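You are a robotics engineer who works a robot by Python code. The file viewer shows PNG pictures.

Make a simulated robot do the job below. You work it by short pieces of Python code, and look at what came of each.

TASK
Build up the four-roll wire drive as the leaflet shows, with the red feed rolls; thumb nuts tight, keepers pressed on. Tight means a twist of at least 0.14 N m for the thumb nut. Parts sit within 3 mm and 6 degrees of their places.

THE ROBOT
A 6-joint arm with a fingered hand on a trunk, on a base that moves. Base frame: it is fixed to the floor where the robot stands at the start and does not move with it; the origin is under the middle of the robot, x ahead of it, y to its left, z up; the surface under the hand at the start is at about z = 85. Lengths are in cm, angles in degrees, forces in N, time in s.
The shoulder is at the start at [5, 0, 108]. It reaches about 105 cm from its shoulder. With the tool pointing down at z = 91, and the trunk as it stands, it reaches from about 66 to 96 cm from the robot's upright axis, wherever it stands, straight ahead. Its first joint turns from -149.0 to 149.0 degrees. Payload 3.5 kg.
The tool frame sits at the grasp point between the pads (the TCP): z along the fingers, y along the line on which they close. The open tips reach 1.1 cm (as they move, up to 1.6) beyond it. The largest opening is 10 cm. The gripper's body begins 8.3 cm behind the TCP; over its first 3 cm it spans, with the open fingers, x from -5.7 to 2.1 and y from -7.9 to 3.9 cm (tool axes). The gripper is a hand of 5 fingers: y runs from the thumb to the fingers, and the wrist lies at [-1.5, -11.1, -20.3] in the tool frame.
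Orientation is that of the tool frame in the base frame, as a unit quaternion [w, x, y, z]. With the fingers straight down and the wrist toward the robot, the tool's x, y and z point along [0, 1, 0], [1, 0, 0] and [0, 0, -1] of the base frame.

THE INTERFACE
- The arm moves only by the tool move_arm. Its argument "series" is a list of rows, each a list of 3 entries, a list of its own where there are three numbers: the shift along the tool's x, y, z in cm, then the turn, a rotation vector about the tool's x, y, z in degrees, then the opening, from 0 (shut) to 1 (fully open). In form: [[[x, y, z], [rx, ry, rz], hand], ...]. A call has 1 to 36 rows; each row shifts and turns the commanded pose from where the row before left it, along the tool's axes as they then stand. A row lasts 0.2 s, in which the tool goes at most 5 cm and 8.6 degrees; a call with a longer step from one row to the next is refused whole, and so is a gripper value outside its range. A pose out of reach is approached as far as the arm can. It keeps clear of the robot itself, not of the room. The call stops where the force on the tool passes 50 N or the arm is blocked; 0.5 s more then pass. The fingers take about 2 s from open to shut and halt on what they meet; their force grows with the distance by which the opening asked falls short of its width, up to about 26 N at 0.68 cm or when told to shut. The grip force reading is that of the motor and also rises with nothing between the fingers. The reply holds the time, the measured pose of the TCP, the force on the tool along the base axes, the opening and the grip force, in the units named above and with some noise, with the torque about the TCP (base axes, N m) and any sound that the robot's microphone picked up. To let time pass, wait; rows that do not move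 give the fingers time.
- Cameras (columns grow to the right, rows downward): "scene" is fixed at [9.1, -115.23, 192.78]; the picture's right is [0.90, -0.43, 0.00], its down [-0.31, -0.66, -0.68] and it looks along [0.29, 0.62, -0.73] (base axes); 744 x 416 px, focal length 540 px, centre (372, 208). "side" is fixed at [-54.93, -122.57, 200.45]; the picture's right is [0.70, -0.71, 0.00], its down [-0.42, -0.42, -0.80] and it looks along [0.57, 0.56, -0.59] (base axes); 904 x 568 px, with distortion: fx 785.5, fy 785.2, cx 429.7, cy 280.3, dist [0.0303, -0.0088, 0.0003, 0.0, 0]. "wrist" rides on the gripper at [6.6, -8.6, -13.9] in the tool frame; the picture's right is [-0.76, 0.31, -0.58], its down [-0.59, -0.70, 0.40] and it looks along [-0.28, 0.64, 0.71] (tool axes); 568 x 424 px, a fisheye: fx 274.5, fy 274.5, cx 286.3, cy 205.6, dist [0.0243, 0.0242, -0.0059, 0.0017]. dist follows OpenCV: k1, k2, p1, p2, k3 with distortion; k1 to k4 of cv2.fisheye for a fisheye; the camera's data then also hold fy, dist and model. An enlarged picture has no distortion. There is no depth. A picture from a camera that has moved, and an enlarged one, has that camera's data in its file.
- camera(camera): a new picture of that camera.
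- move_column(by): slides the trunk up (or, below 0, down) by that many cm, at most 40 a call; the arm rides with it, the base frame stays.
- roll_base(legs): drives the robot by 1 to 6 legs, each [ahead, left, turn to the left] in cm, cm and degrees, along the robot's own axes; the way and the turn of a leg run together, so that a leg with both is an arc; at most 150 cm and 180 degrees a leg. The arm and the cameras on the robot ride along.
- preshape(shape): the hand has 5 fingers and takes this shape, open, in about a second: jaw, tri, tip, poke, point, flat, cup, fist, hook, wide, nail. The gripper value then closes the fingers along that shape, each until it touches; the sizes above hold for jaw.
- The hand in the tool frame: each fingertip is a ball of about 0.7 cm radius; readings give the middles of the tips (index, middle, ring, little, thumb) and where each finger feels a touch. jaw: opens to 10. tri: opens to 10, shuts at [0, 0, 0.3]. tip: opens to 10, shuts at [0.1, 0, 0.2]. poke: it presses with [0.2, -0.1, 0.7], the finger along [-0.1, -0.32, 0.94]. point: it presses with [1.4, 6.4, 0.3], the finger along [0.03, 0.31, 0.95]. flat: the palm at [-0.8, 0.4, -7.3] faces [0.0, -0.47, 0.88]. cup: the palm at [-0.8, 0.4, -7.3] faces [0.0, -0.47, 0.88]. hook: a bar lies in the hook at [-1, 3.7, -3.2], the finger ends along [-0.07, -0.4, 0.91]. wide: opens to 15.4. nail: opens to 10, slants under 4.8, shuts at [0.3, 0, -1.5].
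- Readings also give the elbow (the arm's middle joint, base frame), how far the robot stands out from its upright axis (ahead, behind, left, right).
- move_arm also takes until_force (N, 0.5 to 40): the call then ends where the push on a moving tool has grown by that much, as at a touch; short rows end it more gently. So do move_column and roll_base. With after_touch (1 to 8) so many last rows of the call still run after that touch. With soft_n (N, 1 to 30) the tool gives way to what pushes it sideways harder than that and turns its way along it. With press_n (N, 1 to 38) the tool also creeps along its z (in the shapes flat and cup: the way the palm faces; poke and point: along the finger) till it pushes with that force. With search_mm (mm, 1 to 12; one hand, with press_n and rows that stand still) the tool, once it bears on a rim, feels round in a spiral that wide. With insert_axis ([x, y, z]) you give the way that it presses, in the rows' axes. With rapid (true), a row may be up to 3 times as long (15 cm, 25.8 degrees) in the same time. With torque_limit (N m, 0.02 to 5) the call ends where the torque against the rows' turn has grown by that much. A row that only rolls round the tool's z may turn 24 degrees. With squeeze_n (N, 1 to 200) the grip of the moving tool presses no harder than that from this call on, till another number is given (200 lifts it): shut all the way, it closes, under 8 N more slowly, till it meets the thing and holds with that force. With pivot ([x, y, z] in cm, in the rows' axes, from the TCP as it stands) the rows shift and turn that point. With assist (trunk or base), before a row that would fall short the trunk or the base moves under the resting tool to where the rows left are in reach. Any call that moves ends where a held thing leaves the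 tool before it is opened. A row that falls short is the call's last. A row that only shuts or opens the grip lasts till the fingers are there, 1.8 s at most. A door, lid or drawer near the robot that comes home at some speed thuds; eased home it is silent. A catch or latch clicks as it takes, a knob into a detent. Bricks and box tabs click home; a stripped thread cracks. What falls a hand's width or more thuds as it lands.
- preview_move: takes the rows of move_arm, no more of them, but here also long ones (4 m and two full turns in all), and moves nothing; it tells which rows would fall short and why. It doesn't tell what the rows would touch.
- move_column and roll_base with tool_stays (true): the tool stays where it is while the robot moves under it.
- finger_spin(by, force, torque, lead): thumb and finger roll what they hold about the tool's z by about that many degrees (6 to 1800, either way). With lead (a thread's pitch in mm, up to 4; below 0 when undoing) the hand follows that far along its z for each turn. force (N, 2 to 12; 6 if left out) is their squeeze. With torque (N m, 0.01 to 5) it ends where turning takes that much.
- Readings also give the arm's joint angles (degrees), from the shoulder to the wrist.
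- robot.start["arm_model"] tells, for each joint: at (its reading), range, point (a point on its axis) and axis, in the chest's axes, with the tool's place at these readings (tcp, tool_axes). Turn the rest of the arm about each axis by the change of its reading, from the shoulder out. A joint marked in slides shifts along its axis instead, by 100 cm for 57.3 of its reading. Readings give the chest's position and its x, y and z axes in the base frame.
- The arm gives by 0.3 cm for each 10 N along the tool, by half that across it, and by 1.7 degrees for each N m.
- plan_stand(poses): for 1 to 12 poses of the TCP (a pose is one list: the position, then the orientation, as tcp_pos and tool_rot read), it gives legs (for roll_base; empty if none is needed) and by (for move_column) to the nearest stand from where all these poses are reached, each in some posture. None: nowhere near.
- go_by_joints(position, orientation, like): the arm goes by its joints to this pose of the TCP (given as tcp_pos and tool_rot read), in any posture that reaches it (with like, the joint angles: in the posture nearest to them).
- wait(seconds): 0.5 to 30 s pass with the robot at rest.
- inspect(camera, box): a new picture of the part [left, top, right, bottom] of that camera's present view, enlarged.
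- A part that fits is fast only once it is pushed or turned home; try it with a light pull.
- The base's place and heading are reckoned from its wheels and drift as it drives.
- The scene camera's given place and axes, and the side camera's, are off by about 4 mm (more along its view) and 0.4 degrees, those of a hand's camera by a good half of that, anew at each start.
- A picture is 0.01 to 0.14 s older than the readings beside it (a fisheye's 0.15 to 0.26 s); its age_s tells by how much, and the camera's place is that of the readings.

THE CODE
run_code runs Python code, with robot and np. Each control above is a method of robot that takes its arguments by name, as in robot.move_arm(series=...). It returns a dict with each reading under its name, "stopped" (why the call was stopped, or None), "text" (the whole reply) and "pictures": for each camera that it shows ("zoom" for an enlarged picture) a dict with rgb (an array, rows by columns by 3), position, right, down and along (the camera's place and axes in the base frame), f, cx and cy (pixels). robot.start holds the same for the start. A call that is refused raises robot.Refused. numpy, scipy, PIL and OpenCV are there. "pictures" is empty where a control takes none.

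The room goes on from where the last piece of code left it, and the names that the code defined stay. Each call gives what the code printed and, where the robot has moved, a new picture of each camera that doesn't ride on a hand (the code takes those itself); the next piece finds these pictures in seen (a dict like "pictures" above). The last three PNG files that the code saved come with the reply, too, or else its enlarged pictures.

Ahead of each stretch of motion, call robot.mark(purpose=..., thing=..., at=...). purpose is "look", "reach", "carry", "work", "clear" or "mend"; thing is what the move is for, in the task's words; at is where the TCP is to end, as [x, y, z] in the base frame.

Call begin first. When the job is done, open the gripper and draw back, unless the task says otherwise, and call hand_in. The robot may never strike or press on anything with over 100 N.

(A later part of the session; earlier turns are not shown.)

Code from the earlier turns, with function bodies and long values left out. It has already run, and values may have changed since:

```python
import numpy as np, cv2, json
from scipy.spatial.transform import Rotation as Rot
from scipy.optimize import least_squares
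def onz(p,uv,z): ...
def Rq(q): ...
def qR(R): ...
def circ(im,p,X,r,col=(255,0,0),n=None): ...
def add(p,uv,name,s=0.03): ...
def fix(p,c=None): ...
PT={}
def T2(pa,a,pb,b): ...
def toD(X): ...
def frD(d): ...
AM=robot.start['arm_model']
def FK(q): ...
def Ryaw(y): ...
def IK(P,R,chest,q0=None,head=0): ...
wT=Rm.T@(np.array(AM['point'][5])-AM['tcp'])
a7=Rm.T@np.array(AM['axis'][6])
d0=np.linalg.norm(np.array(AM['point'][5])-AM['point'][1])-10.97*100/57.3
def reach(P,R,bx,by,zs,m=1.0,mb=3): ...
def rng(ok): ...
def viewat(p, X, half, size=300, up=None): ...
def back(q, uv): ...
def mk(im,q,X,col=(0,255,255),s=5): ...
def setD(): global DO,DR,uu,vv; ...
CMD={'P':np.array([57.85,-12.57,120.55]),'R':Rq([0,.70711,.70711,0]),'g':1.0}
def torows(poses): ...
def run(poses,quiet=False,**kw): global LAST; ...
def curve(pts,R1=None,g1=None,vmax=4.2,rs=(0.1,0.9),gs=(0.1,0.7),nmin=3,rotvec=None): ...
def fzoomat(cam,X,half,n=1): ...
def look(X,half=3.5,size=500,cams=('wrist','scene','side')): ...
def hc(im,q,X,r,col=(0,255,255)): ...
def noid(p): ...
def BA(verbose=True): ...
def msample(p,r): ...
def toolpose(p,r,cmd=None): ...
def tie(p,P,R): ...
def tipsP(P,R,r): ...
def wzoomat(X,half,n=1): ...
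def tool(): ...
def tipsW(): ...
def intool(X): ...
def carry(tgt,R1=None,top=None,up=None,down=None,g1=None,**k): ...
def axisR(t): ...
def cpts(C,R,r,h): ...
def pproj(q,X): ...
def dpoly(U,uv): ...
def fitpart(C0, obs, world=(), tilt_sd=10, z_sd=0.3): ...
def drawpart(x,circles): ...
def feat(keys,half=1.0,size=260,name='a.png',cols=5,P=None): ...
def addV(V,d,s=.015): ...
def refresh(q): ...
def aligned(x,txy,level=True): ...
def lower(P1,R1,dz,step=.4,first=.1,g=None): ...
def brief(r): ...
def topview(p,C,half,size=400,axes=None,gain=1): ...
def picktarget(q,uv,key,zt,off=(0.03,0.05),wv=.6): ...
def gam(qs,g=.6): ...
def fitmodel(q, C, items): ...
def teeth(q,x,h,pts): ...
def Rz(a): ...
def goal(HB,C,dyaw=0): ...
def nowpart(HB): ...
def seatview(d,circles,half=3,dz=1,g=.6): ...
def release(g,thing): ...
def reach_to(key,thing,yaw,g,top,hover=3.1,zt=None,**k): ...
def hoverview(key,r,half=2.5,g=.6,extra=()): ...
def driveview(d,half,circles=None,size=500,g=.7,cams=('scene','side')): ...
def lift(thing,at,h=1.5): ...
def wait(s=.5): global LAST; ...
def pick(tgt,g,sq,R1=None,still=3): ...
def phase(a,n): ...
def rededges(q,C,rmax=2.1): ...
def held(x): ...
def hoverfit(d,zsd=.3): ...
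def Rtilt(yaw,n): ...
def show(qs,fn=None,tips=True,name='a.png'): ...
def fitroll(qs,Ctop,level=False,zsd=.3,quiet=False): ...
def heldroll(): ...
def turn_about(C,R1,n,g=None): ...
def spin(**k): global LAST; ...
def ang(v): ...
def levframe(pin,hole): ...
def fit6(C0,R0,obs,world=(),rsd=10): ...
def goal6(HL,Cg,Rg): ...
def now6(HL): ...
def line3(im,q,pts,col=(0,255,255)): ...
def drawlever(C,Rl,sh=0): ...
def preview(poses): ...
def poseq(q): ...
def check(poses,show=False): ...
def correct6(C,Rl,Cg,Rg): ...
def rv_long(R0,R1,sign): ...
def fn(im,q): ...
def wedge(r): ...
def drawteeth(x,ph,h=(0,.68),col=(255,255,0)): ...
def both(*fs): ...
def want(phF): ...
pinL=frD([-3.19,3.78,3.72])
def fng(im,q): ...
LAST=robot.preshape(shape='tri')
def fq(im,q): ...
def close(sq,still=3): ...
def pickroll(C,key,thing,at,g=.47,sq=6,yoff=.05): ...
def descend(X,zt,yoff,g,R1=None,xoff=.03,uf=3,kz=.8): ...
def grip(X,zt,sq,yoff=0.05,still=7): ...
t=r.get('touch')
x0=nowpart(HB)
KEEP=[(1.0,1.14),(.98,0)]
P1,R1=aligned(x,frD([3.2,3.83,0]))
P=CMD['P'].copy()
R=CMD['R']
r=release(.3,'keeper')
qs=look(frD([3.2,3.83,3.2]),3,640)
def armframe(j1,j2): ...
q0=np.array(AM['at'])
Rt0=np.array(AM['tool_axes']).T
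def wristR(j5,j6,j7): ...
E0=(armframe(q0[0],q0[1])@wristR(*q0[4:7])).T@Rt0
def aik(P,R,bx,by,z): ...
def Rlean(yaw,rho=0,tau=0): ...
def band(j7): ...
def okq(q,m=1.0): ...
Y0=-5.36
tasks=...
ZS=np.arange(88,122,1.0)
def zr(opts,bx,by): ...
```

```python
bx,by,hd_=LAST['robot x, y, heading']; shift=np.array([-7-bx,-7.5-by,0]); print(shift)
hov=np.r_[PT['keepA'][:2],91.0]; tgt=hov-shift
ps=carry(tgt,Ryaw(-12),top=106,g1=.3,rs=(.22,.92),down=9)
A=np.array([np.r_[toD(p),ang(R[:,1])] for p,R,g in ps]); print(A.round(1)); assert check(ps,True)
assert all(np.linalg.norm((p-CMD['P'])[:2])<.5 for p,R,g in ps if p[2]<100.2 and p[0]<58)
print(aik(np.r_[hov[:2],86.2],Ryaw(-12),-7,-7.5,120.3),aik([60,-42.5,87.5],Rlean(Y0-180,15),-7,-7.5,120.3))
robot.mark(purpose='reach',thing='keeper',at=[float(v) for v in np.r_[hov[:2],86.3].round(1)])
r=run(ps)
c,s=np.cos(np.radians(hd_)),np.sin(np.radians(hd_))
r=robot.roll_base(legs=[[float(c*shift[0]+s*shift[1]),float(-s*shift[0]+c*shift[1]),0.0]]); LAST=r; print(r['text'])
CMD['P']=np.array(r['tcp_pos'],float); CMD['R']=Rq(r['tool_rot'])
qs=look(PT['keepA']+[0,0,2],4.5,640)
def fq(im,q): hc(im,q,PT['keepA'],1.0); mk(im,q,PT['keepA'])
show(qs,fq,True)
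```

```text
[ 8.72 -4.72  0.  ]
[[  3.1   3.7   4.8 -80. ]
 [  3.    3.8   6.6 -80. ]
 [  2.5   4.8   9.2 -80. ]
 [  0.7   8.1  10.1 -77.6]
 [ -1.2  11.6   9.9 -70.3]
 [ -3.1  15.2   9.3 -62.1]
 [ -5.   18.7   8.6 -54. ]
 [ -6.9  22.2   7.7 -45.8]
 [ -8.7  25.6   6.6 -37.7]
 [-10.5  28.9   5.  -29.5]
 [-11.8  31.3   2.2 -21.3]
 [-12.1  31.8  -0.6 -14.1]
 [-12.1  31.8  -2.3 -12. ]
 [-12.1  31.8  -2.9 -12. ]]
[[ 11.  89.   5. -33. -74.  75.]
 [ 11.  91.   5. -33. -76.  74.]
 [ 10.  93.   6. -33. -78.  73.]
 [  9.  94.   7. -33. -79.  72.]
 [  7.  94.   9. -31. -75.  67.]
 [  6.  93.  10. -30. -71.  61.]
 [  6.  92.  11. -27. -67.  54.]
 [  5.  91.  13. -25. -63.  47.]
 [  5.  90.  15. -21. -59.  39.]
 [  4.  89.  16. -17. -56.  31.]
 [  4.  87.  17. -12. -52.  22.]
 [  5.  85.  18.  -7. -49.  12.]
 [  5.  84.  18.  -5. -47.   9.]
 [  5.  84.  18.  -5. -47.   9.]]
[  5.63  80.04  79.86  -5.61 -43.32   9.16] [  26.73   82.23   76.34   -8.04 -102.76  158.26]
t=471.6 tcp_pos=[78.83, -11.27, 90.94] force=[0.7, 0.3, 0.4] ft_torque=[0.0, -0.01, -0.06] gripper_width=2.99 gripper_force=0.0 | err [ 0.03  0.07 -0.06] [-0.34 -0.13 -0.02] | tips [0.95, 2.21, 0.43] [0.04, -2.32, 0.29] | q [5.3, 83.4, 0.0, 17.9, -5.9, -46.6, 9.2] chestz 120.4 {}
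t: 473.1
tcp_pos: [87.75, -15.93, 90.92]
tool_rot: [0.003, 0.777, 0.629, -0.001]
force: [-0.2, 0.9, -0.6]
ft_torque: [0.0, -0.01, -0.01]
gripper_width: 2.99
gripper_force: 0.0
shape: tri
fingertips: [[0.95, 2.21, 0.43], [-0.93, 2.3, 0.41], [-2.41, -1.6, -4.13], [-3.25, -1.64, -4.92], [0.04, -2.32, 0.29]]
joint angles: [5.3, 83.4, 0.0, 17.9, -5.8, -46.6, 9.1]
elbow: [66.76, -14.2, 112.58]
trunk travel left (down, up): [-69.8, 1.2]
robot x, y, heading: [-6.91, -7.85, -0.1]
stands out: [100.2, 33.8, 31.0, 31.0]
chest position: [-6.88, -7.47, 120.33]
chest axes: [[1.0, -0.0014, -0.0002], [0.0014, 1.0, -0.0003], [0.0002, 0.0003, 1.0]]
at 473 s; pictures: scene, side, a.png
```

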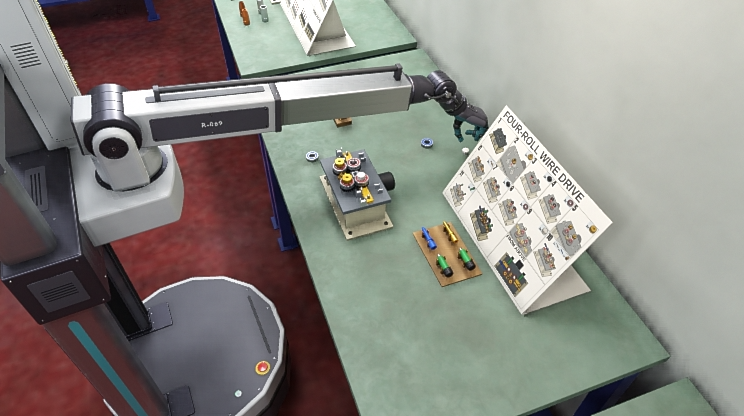

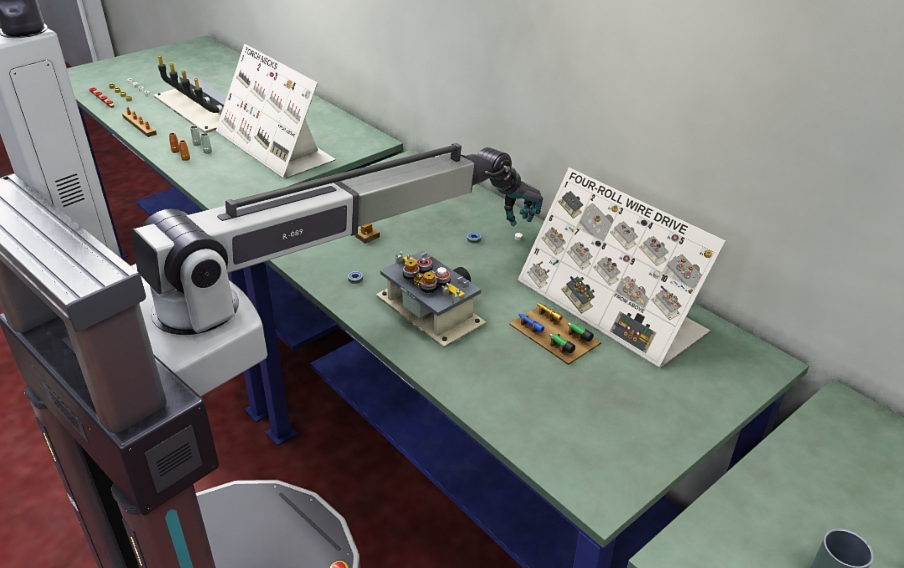

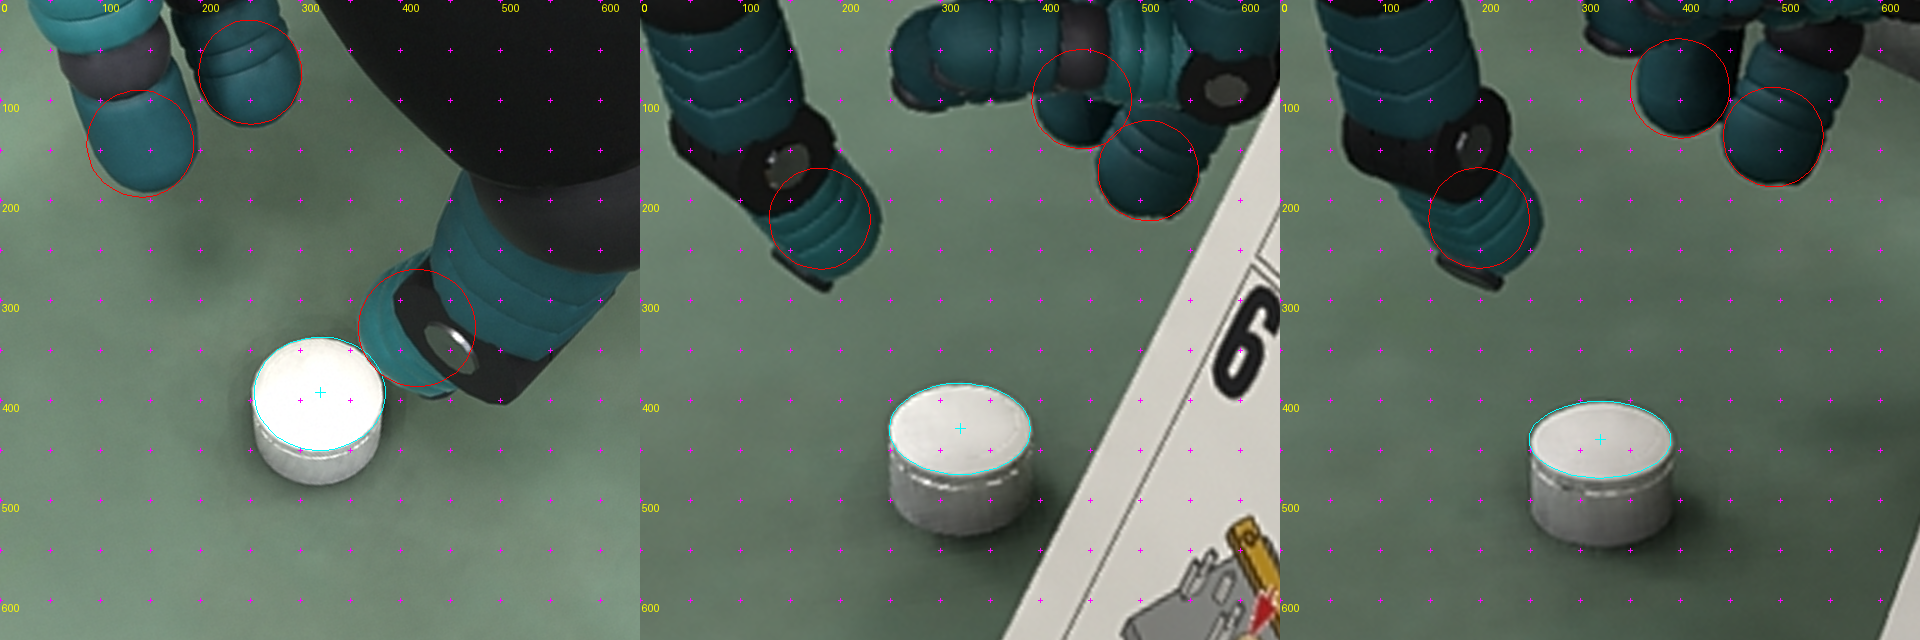

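```python
X=onz(qs[0],(319,394),86.17); print(X-PT['keepA'],tool()[0]-CMD['P'])
X=.6*X+.4*PT['keepA']
r=descend(X,86.27,.05,.29,xoff=0,R1=Ryaw(-12))
r=grip(X,86.27,9)
P,R=tool(); f=np.array(r['fingertips']); C0=np.r_[(P+R@[0.0,f[4,1]+1.55,0])[:2],84.98]; print(P)
qs=look(C0+[0,0,.8],2.5,640); DCIRC=[]; show(qs,drawpart(np.r_[C0,np.zeros(5)],KEEP),False)
```

```text
[-0.01  0.03 -0.  ] [ 0.02 -0.05  0.01]
t=475.6 tcp_pos=[87.54, -16.18, 86.27] force=[0.4, -0.2, 0.3] ft_torque=[0.03, 0.01, -0.03] gripper_width=2.98 gripper_force=0.1 | err [ 0.09 -0.18  0.01] [-0.34 -0.13 -0.02] | tips [0.95, 2.21, 0.43] [0.04, -2.32, 0.29] | q [5.5, 80.0, 0.0, 18.2, -6.1, -43.2, 9.5] chestz 120.21 {}
tool [ 87.5  -16.1   86.24] part [0.07 0.   0.07]
t=478.1 tcp_pos=[87.55, -16.18, 86.3] force=[0.2, 0.0, 0.2] ft_torque=[-0.02, 0.0, 0.01] gripper_width=1.08 gripper_force=6.0 | err [ 0.1  -0.18  0.04] [-0.34 -0.13 -0.02] | tips [0.78, 1.16, 0.31] [0.04, -1.63, 0.32] | q [5.5, 80.1, 0.0, 18.2, -6.1, -43.2, 9.5] chestz 120.22 {'mean force': [0.12, 0.0, 0.02], 'touch': [[0.55, 0.8, 0.31], [-0.56, 0.62, 0.26], None, None, [0.08, -0.99, 0.34]]}
[[0.78, 1.16, 0.31], [-0.86, 1.09, 0.41], [-2.31, -2.0, -5.31], [-3.26, -1.81, -6.22], [0.04, -1.63, 0.32]] [[0.55, 0.8, 0.31], [-0.56, 0.62, 0.26], None, None, [0.08, -0.99, 0.34]]
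[ 87.5  -16.1   86.25]
at 478 s; pictures: scene, side, a.png
```

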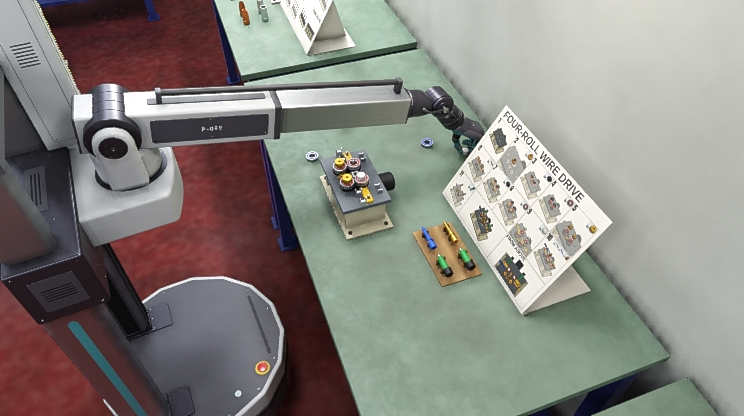

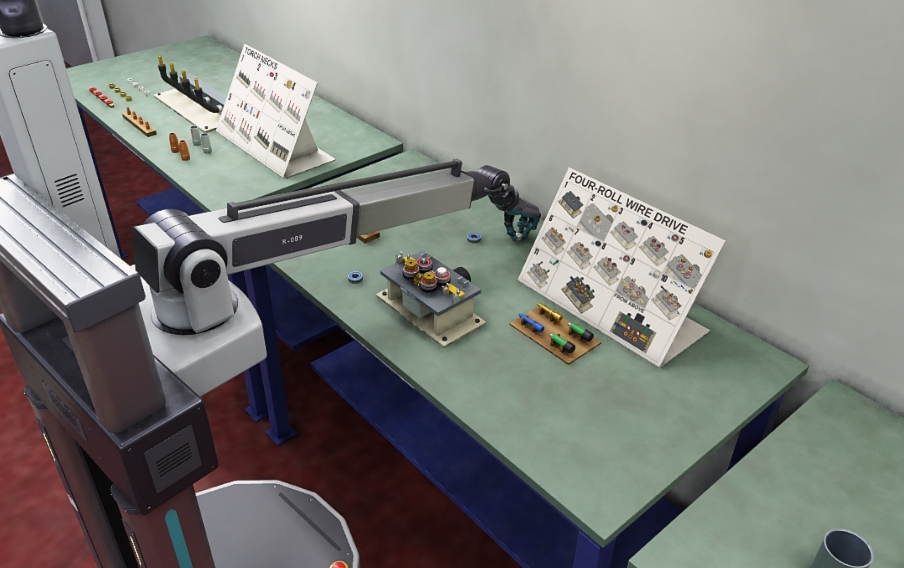

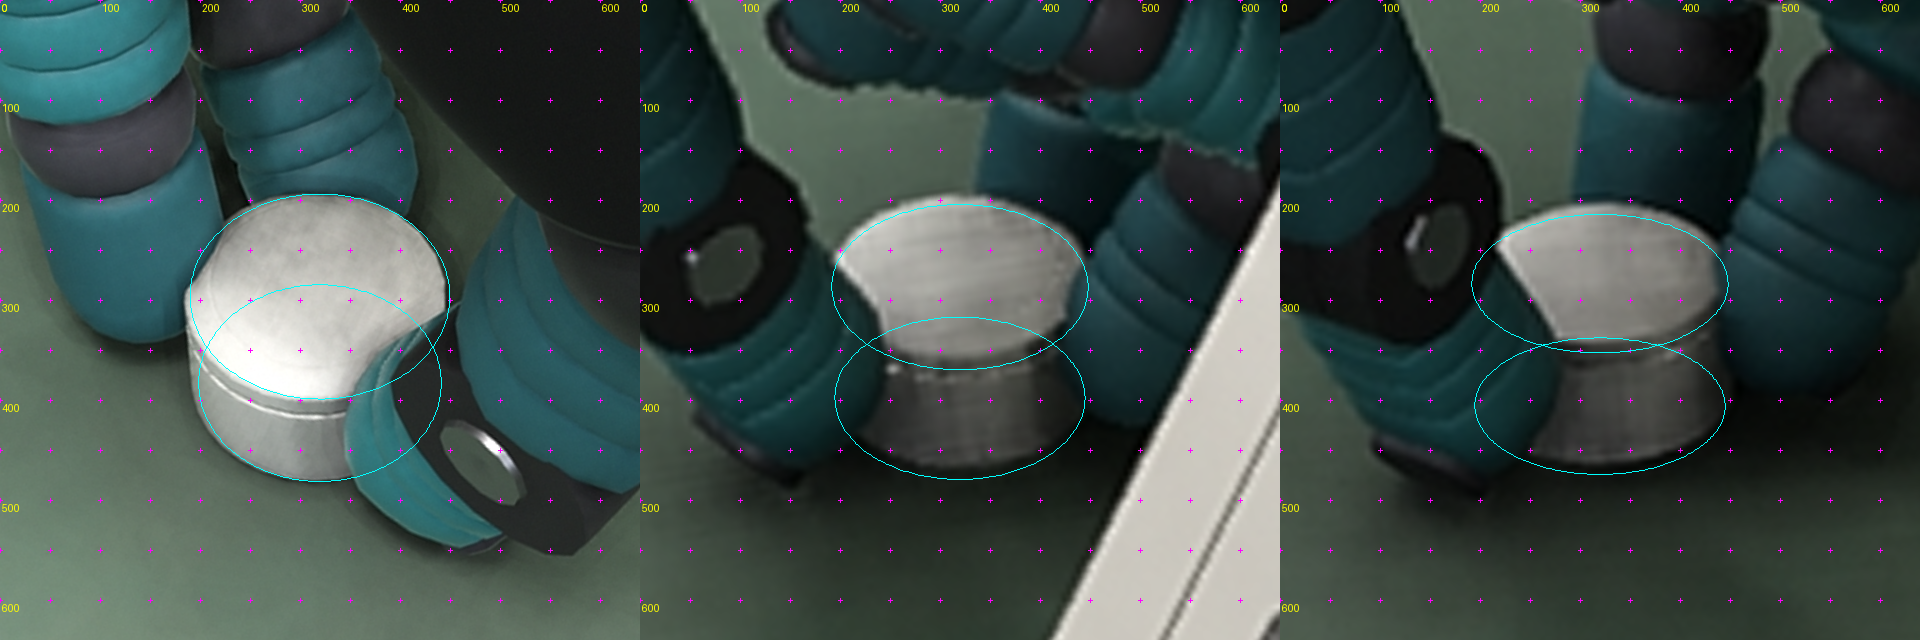

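```python
P,R=tool(); HB=(R.T@(C0+[.02,.05,0]-P),R.T@np.eye(3)); print(HB[0])
r=lift('keeper',frD([-3.19,3.8,4.15]),h=1.2); t=r.get('touch'); assert t and t[0] and t[1] and t[4] and r['gripper_force']>6.5
pinL=frD([-3.19,3.8,3.72])
P1,R1=goal(HB,pinL+[0,0,.5],-85); print(P1,ang(R1[:,1]),R1[:,2])
ps=carry(P1,R1,top=105,up=11,rs=(.12,.86),vmax=3.8); assert check(ps)
A=np.array([np.r_[toD(p),ang(R[:,1])] for p,R,g in ps]); print(A.round(1)); assert all(a[2]>7.0 for a in A if 5<a[1]<15), A
r=run(ps); print(r['fingertips'],r.get('touch'))
DCIRC=[((-3.19,3.8,3.72),.25),((-3.19,3.8,2.88),.48),((-3.13,3.84,2.88),1.62)]
x0=nowpart(HB); print(toD(x0[:3]))
qs=look(x0[:3]+[0,0,.1],1.8,640); show(gam(qs,.9),None,False); show(gam(qs,.9),drawpart(x0,KEEP),False,name='b.png')
```

```text
[ 0.06 -0.08  1.27]
t=479.4 tcp_pos=[87.46, -16.06, 87.48] force=[0.1, 1.0, 0.1] ft_torque=[0.0, -0.03, 0.02] gripper_width=1.08 gripper_force=6.2 | err [ 0.01 -0.06  0.02] [-0.36 -0.29 -0.02] | tips [0.78, 1.16, 0.31] [0.04, -1.63, 0.32] | q [5.4, 80.9, 0.0, 18.0, -6.0, -44.1, 9.4] chestz 120.21 {'touch': [[0.62, 0.79, 0.31], [-0.54, 0.64, 0.27], None, None, [-0.03, -1.05, 0.31]]}
Traceback (most recent call last):
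  File "code166", line 2, in <module>
    r=lift('keeper',frD([-3.19,3.8,4.15]),h=1.2); t=r.get('touch'); assert t and t[0] and t[1] and t[4] and r['gripper_force']>6.5
                                                                           ^^^^^^^^^^^^^^^^^^^^^^^^^^^^^^^^^^^^^^^^^^^^^^^^^^^^^^^
AssertionError
at 479 s; pictures: scene, side
```

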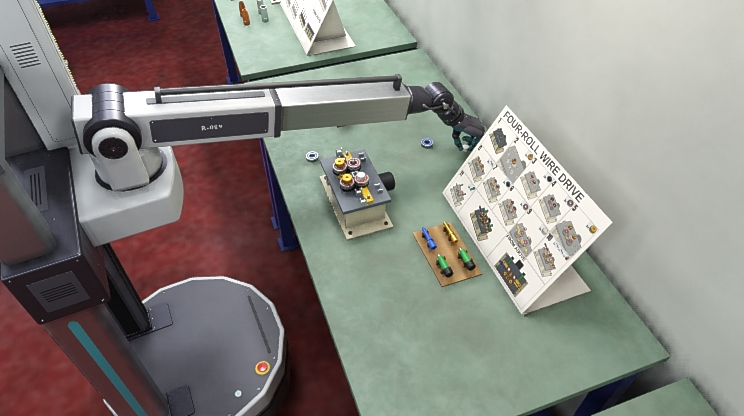

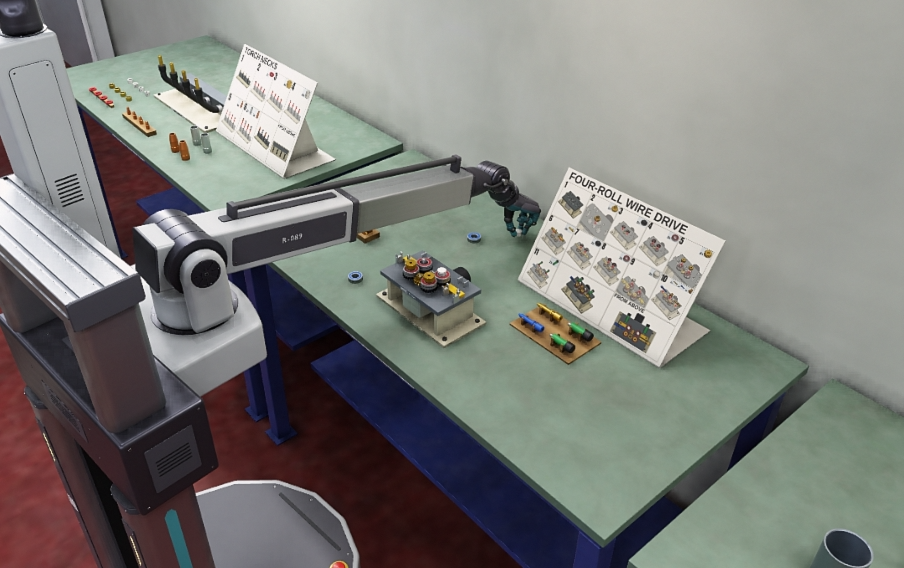

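```python
pinL=frD([-3.19,3.8,3.72])
P1,R1=goal(HB,pinL+[0,0,.5],-85); print(P1,ang(R1[:,1]),R1[:,2])
ps=carry(P1,R1,top=105,up=11,rs=(.12,.86),vmax=3.8); assert check(ps)
A=np.array([np.r_[toD(p),ang(R[:,1])] for p,R,g in ps]); print(A.round(1)); assert all(a[2]>7.0 for a in A if 5<a[1]<15), A
r=run(ps); print(r['fingertips'],r.get('touch'))
DCIRC=[((-3.19,3.8,3.72),.25),((-3.19,3.8,2.88),.48),((-3.13,3.84,2.88),1.62)]
x0=nowpart(HB); print(toD(x0[:3]))
qs=look(x0[:3]+[0,0,.1],1.8,640); show(gam(qs,.9),None,False); show(gam(qs,.9),drawpart(x0,KEEP),False,name='b.png')
```

```text
[ 50.   -17.64  99.41] -96.99998240348143 [ 0.  0. -1.]
[[ -8.2  40.9  -6.  -12. ]
 [ -8.2  40.9  -4.7 -12. ]
 [ -8.2  40.7  -2.5 -13.9]
 [ -8.1  39.9   0.5 -20.1]
 [ -7.7  37.2   3.  -28. ]
 [ -7.3  33.8   4.6 -36. ]
 [ -6.8  30.2   5.7 -43.9]
 [ -6.3  26.6   6.6 -51.9]
 [ -5.8  22.9   7.4 -59.8]
 [ -5.3  19.3   8.1 -67.8]
 [ -4.7  15.6   8.7 -75.7]
 [ -4.2  11.8   9.1 -83.7]
 [ -3.7   8.1   9.4 -91.5]
 [ -3.3   5.1   8.9 -96.2]
 [ -3.1   3.8   7.3 -97. ]
 [ -3.1   3.7   5.9 -97. ]
 [ -3.1   3.7   5.5 -97. ]]
t=483.0 tcp_pos=[49.85, -17.48, 99.53] force=[-1.1, -0.9, -1.3] ft_torque=[-0.02, 0.03, 0.0] gripper_width=0.97 gripper_force=6.6 | err [-0.15  0.16  0.12] [-0.08 -0.08  0.  ] | tips [0.86, 1.14, 0.27] [-0.13, -1.63, 0.21] | q [-1.4, 89.4, 0.0, 2.2, -36.7, -94.4, 97.1] chestz 120.24 {'touch': [[0.63, 0.67, 0.31], [-0.6, 0.6, 0.25], None, None, [-0.1, -1.07, 0.33]]}
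[[0.86, 1.14, 0.27], [-0.83, 0.98, 0.38], [-2.34, -1.92, -5.52], [-3.2, -1.64, -6.28], [-0.13, -1.63, 0.21]] [[0.63, 0.67, 0.31], [-0.6, 0.6, 0.25], None, None, [-0.1, -1.07, 0.33]]
[-3.28  3.76  4.24]
at 483 s; pictures: scene, side, a.png, b.png
```

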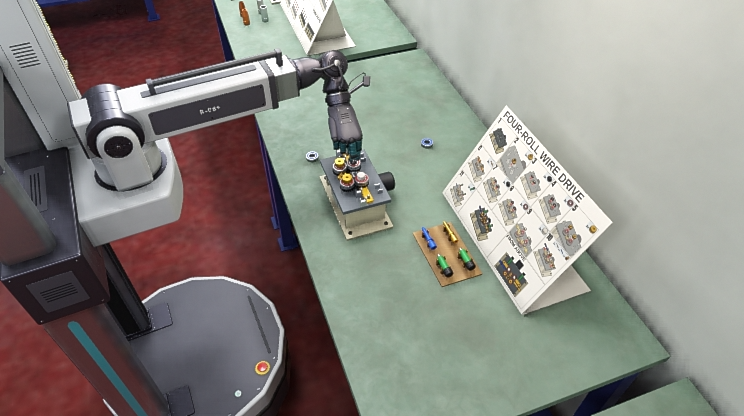

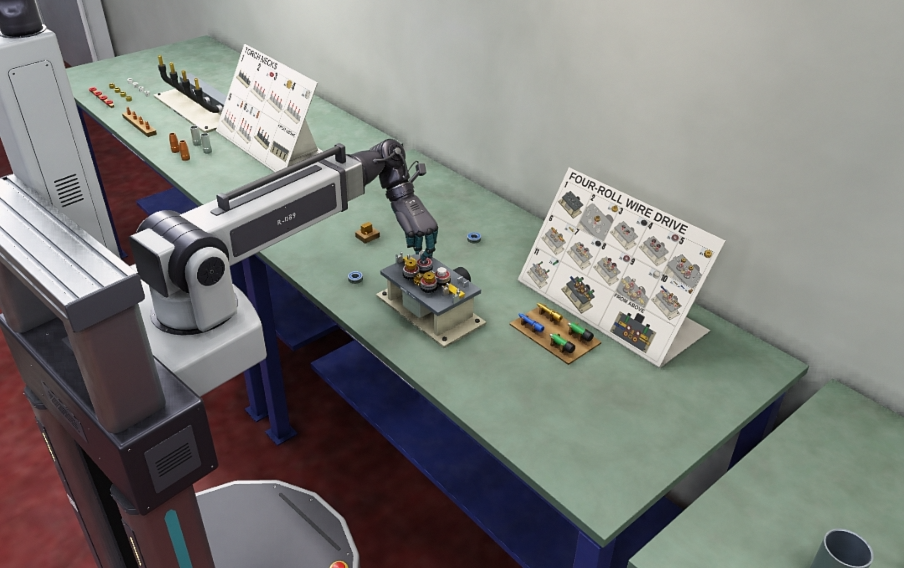

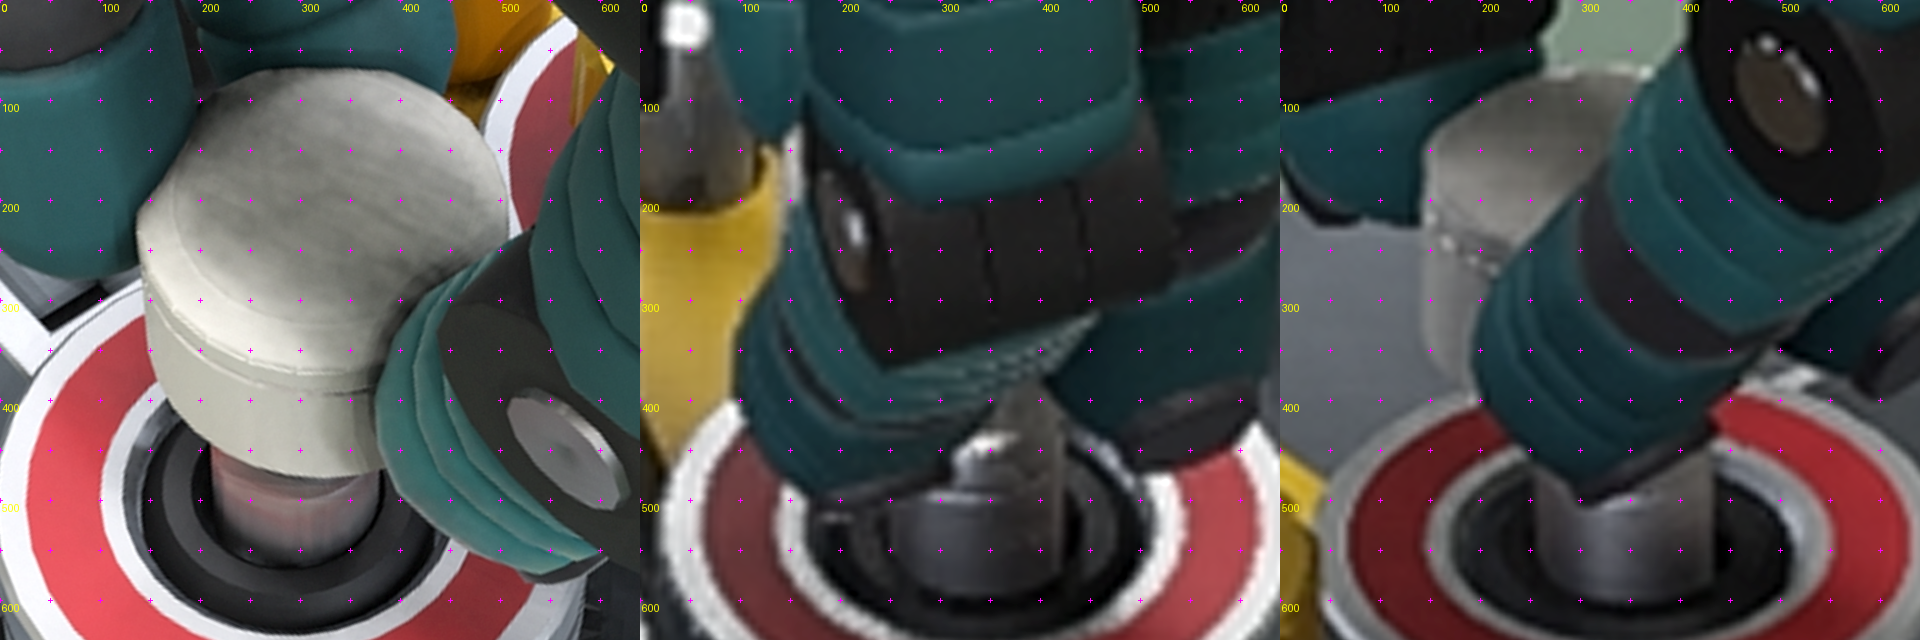

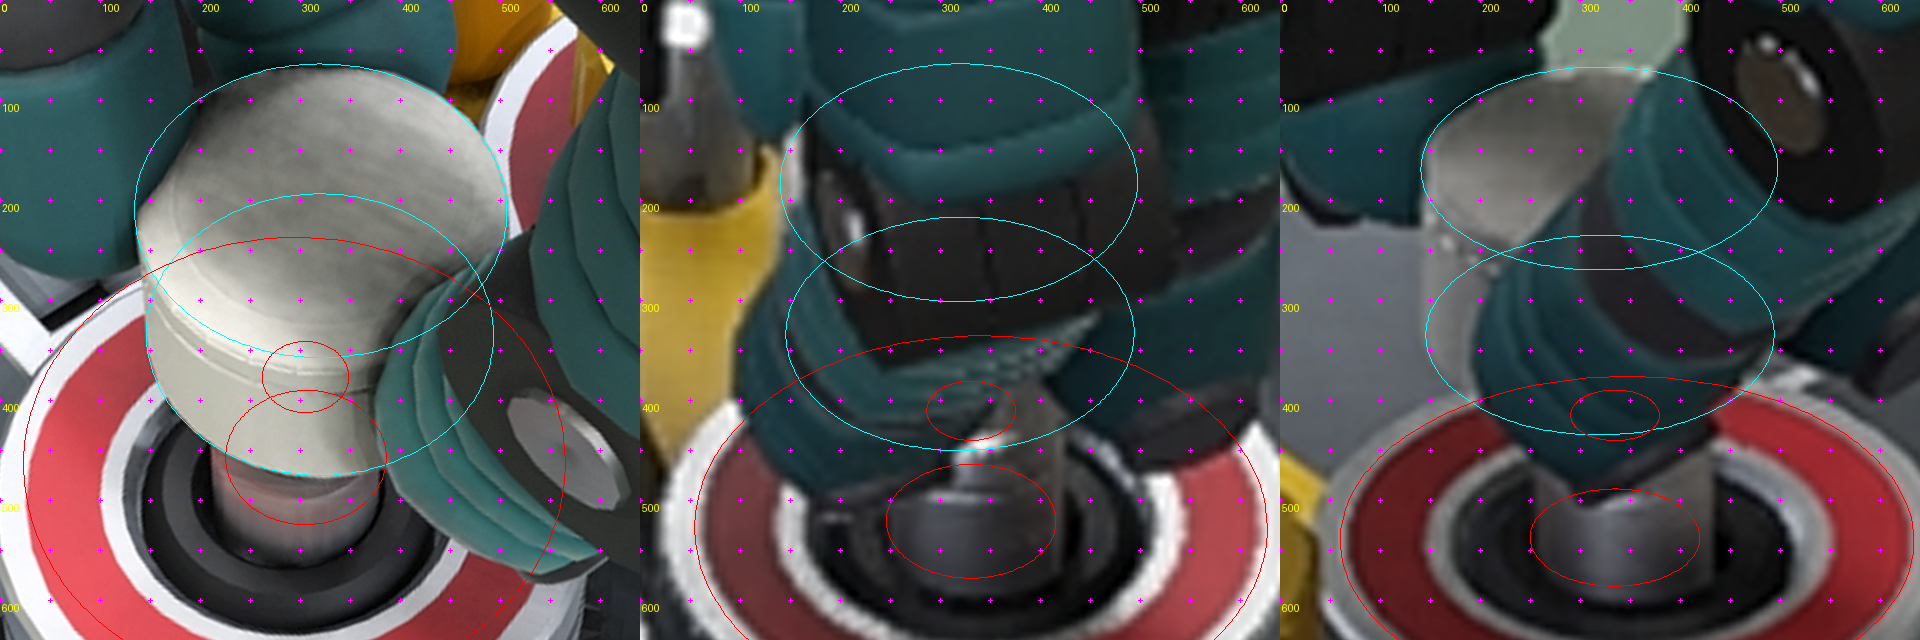

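```python
W_,S_,D_=qs
obs=[(W_,1.0,1.14,[(270,70),(340,68),(410,82),(470,125),(505,190),(137,230),(150,290),(215,348),(290,371),(360,370)]),(W_,.98,0,[(330,477),(260,468),(200,435),(160,385)]),
(S_,1.0,1.14,[(145,160)]),(D_,1.0,1.14,[(290,70),(340,68),(200,100),(155,135),(145,180),(175,225)]),(D_,.98,0,[(150,350),(185,385)])]
cr=frD([-3.13,3.84,2.88])
wo=[(W_,cr,1.62,[(27,500),(40,420),(90,355),(145,313),(60,600),(100,637)]),(W_,cr,1.16,[(100,490),(115,425),(158,382),(125,575),(200,628),(380,630),(450,575)])]
x=fitpart(x0[:3],obs,wo,tilt_sd=4)
# pin axis from its outline in the three views
def res(c):
    o=[]
    for q_,u_,v_,sh_ in [(W_,296,480,x[5:8]),(S_,337,520,0),(D_,345,540,0)]:
        o.append(pproj(q_,frD([c[0],c[1],2.9])-sh_)[0][0]-u_)
    return o
s=least_squares(res,[-3.19,3.8]); print(s.x,s.fun)
show(gam(qs,.9),drawpart(x,KEEP),False); print(held(x))
```

```text
bottom [ 49.95 -17.6   98.26] D [-3.15  3.68  4.34] tilt [-2.59  1.9 ] wrist shift [-0.06 -0.08  0.14] sd [0.02 0.02 0.02 1.3  0.92] rms 0.89
[-3.09  3.81] [1.83 0.11 1.62]
(array([ 0.03, -0.03,  1.32]), array([[ 0.99, -0.12,  0.03],
       [-0.12, -0.99, -0.05],
       [ 0.03,  0.04, -1.  ]]))
at 483 s; pictures: a.png
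```

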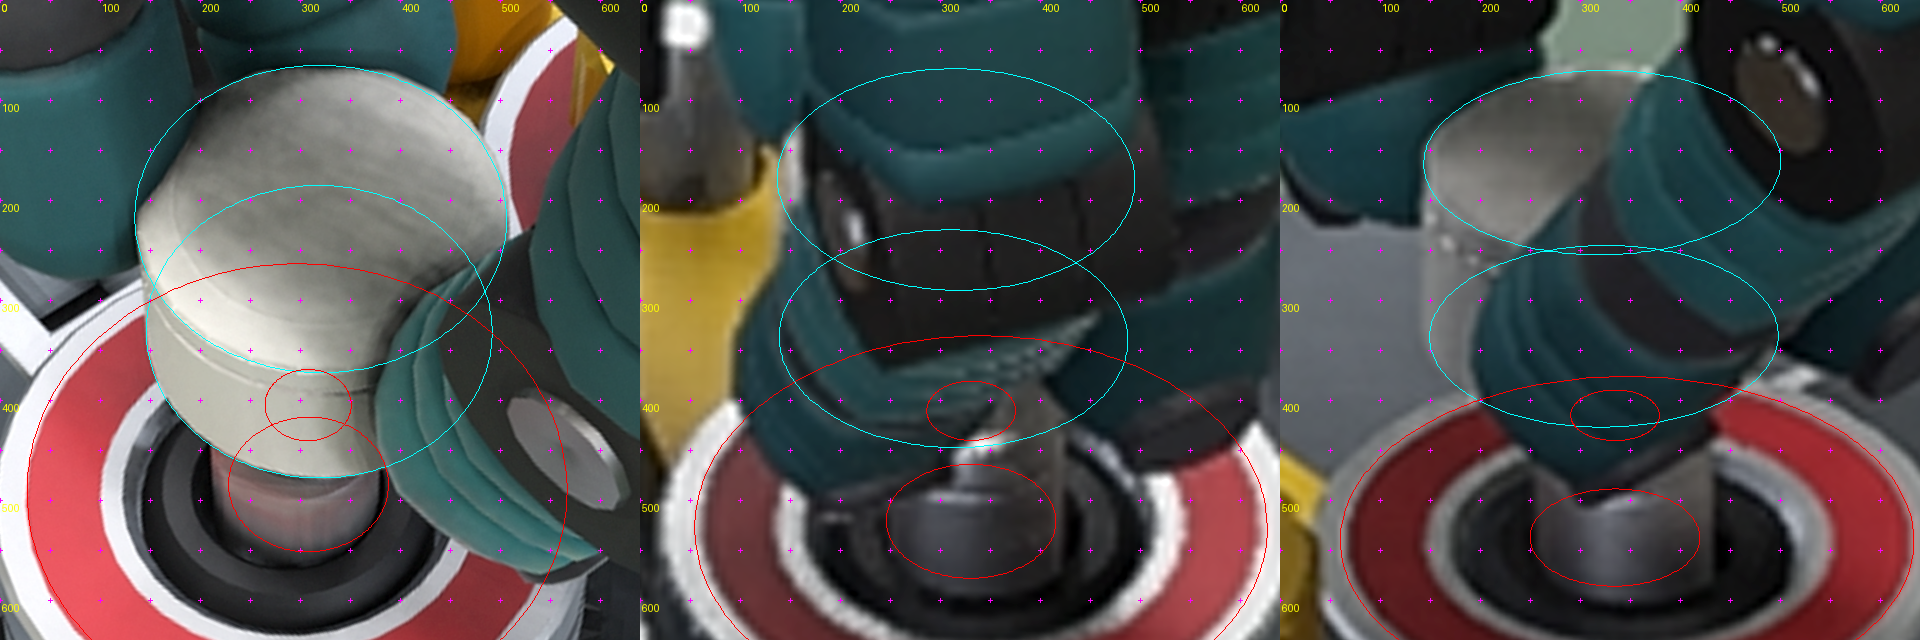

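```python
x[3:5]*=.8; HB=held(x); shK=x[5:8].copy()
P1,R1=aligned(x,frD([-3.12,3.82,0])); print(P1-CMD['P'],R1[:,2])
dz=toD(x[:3])[2]-2.92
r=run(lower(P1,R1,dz,step=.22,first=.2),until_force=4); print(r['fingertips'],r.get('touch'))
xn=nowpart(HB); zb=toD(xn[:3]+shK); print(zb)
if zb[2]<3.2:
    robot.mark(purpose='work',thing='keeper',at=[float(v) for v in (np.array(LAST['tcp_pos'])-[0,0,.15]).round(1)])
    P=CMD['P'].copy(); R=CMD['R']
    r=run([(P,R,0)]*6,press_n=12); print(r['fingertips']); print(toD(nowpart(HB)[:3]+shK))
qs=look(frD([-3.15,3.82,3.5]),2.2,640); show(gam(qs,.9),drawpart(np.r_[frD([-3.15,3.82,2.92]),0,0,shK],KEEP),False)
```

```text
[ 0.1  -0.08  0.  ] [ 0.03  0.04 -1.  ]
t=484.9 tcp_pos=[50.01, -17.69, 98.18] force=[0.1, -0.1, 1.6] ft_torque=[-0.02, 0.01, 0.01] gripper_width=0.97 gripper_force=6.2 | err [-0.1   0.03  0.19] [-0.4  -0.04 -0.  ] | tips [0.86, 1.14, 0.27] [0.0, -1.69, 0.34] | q [-0.4, 88.3, 0.0, 1.9, -34.7, -91.6, 97.8] chestz 120.24 {'touch': [[0.64, 0.73, 0.32], [-0.64, 0.58, 0.28], None, None, [0.01, -1.04, 0.31]]}
[[0.86, 1.14, 0.27], [-0.83, 0.98, 0.38], [-2.34, -1.92, -5.52], [-3.2, -1.64, -6.28], [0.0, -1.69, 0.34]] [[0.64, 0.73, 0.32], [-0.64, 0.58, 0.28], None, None, [0.01, -1.04, 0.31]]
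[-2.99  3.82  3.01]
t=486.4 tcp_pos=[50.25, -17.76, 97.88] force=[-2.9, 1.5, 11.4] ft_torque=[0.0, 0.06, 0.04] gripper_width=1.31 gripper_force=9.3 | err [ 0.14 -0.04 -0.11] [-0.4  -0.04  0.11] | tips [0.94, 1.1, 0.28] [-0.15, -1.76, 0.32] | q [-0.5, 88.0, 0.0, 2.0, -34.8, -91.4, 97.9] chestz 120.38 {'mean force': [-1.11, 0.87, 8.95], 'touch': [[0.65, 0.58, 0.21], [-0.95, 0.68, 0.77], None, None, [-0.04, -1.31, 0.41]], 'heard': 'snap'}
[[0.94, 1.1, 0.28], [-0.88, 0.84, 0.23], [-2.34, -1.92, -5.52], [-3.2, -1.64, -6.28], [-0.15, -1.76, 0.32]]
[-2.98  3.93  2.77]
at 486 s; pictures: scene, side, a.png
```

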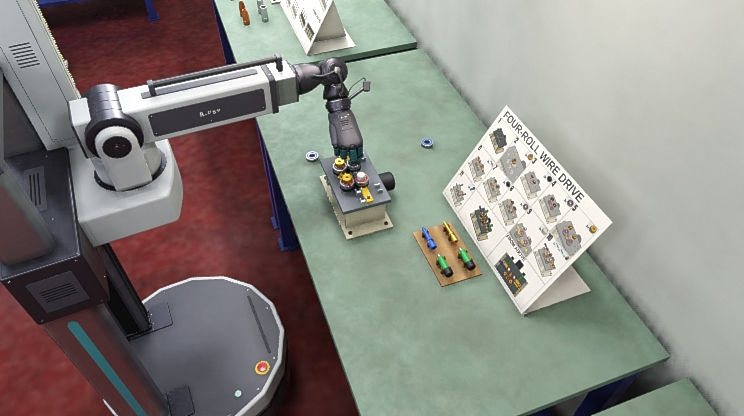

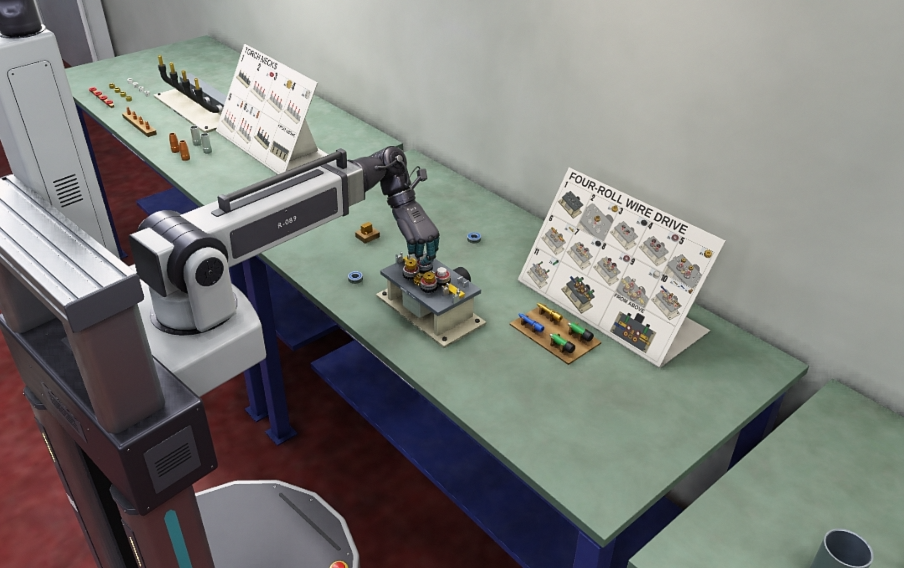

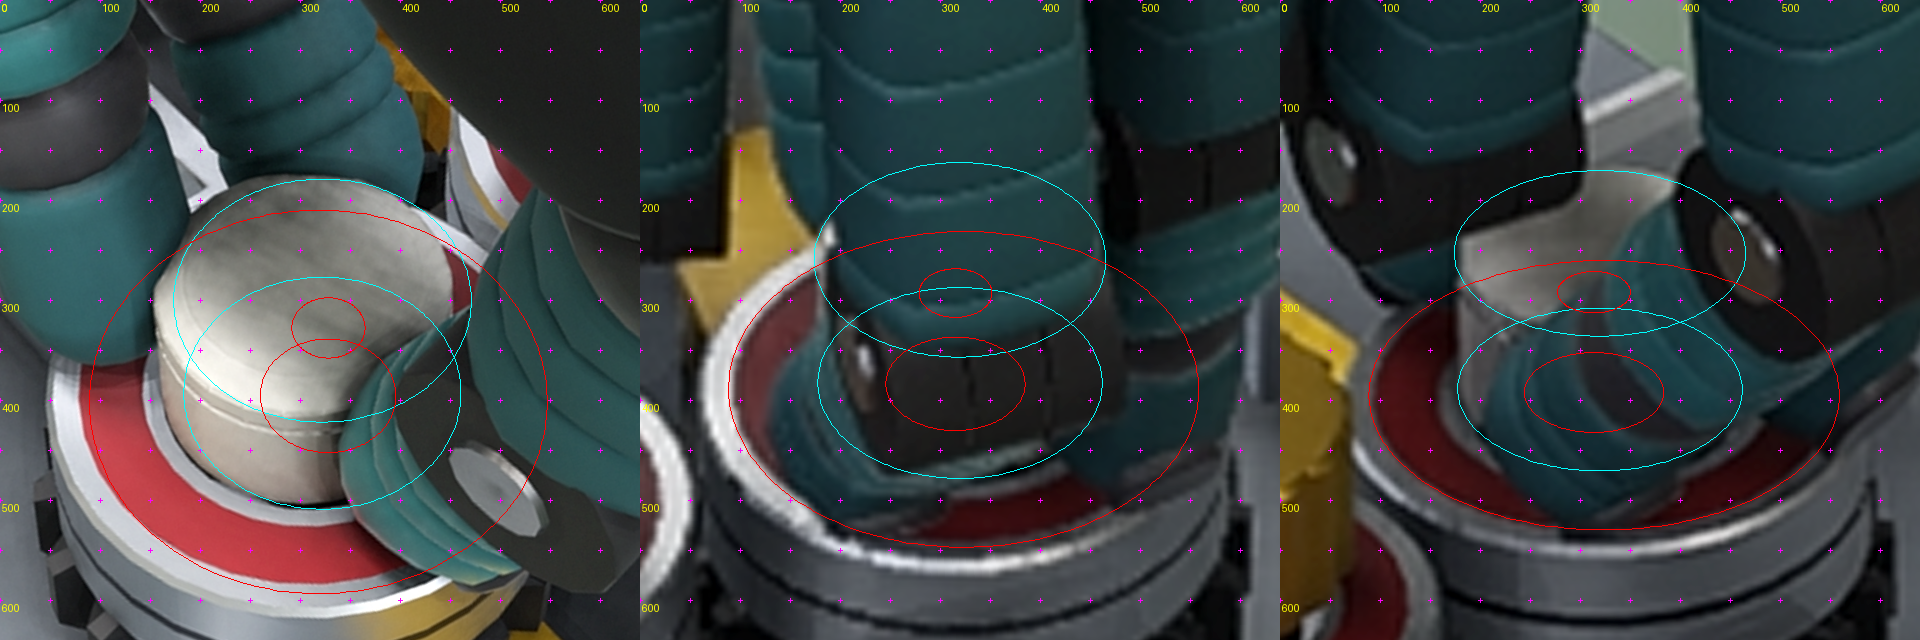

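```python
P=CMD['P'].copy()-[0,0,.55]; CMD['P']=P.copy(); R=CMD['R']; d=np.array([-.12,.06,0])
r=run([(P+d*min(1,z/.5)+[0,0,z],R,0) for z in (.25,.5,.7,.82,.82,.82,.82)]); print(r['fingertips'],r.get('touch'))
qs=look(frD([-3.15,3.82,3.5]),2.2,640); show(gam(qs,.9),drawpart(np.r_[frD([-3.15,3.82,2.92]),0,0,shK],KEEP),False)
```

```text
t=487.8 tcp_pos=[49.96, -17.7, 98.35] force=[-0.3, -0.1, -1.2] ft_torque=[-0.01, 0.0, 0.02] gripper_width=0.98 gripper_force=6.3 | err [-0.17  0.    0.2 ] [-0.18 -0.17 -0.  ] | tips [0.91, 1.19, 0.29] [0.04, -1.62, 0.24] | q [-0.5, 88.5, 0.0, 1.9, -34.7, -91.8, 97.7] chestz 120.17 {'mean force': [0.21, 1.24, -1.27], 'touch': [[0.64, 0.68, 0.32], [-0.57, 0.56, 0.29], None, None, [0.03, -1.05, 0.35]]}
[[0.91, 1.19, 0.29], [-0.89, 1.04, 0.41], [-2.34, -1.92, -5.52], [-3.2, -1.64, -6.28], [0.04, -1.62, 0.24]] [[0.64, 0.68, 0.32], [-0.57, 0.56, 0.29], None, None, [0.03, -1.05, 0.35]]
at 488 s; pictures: scene, side, a.png
```

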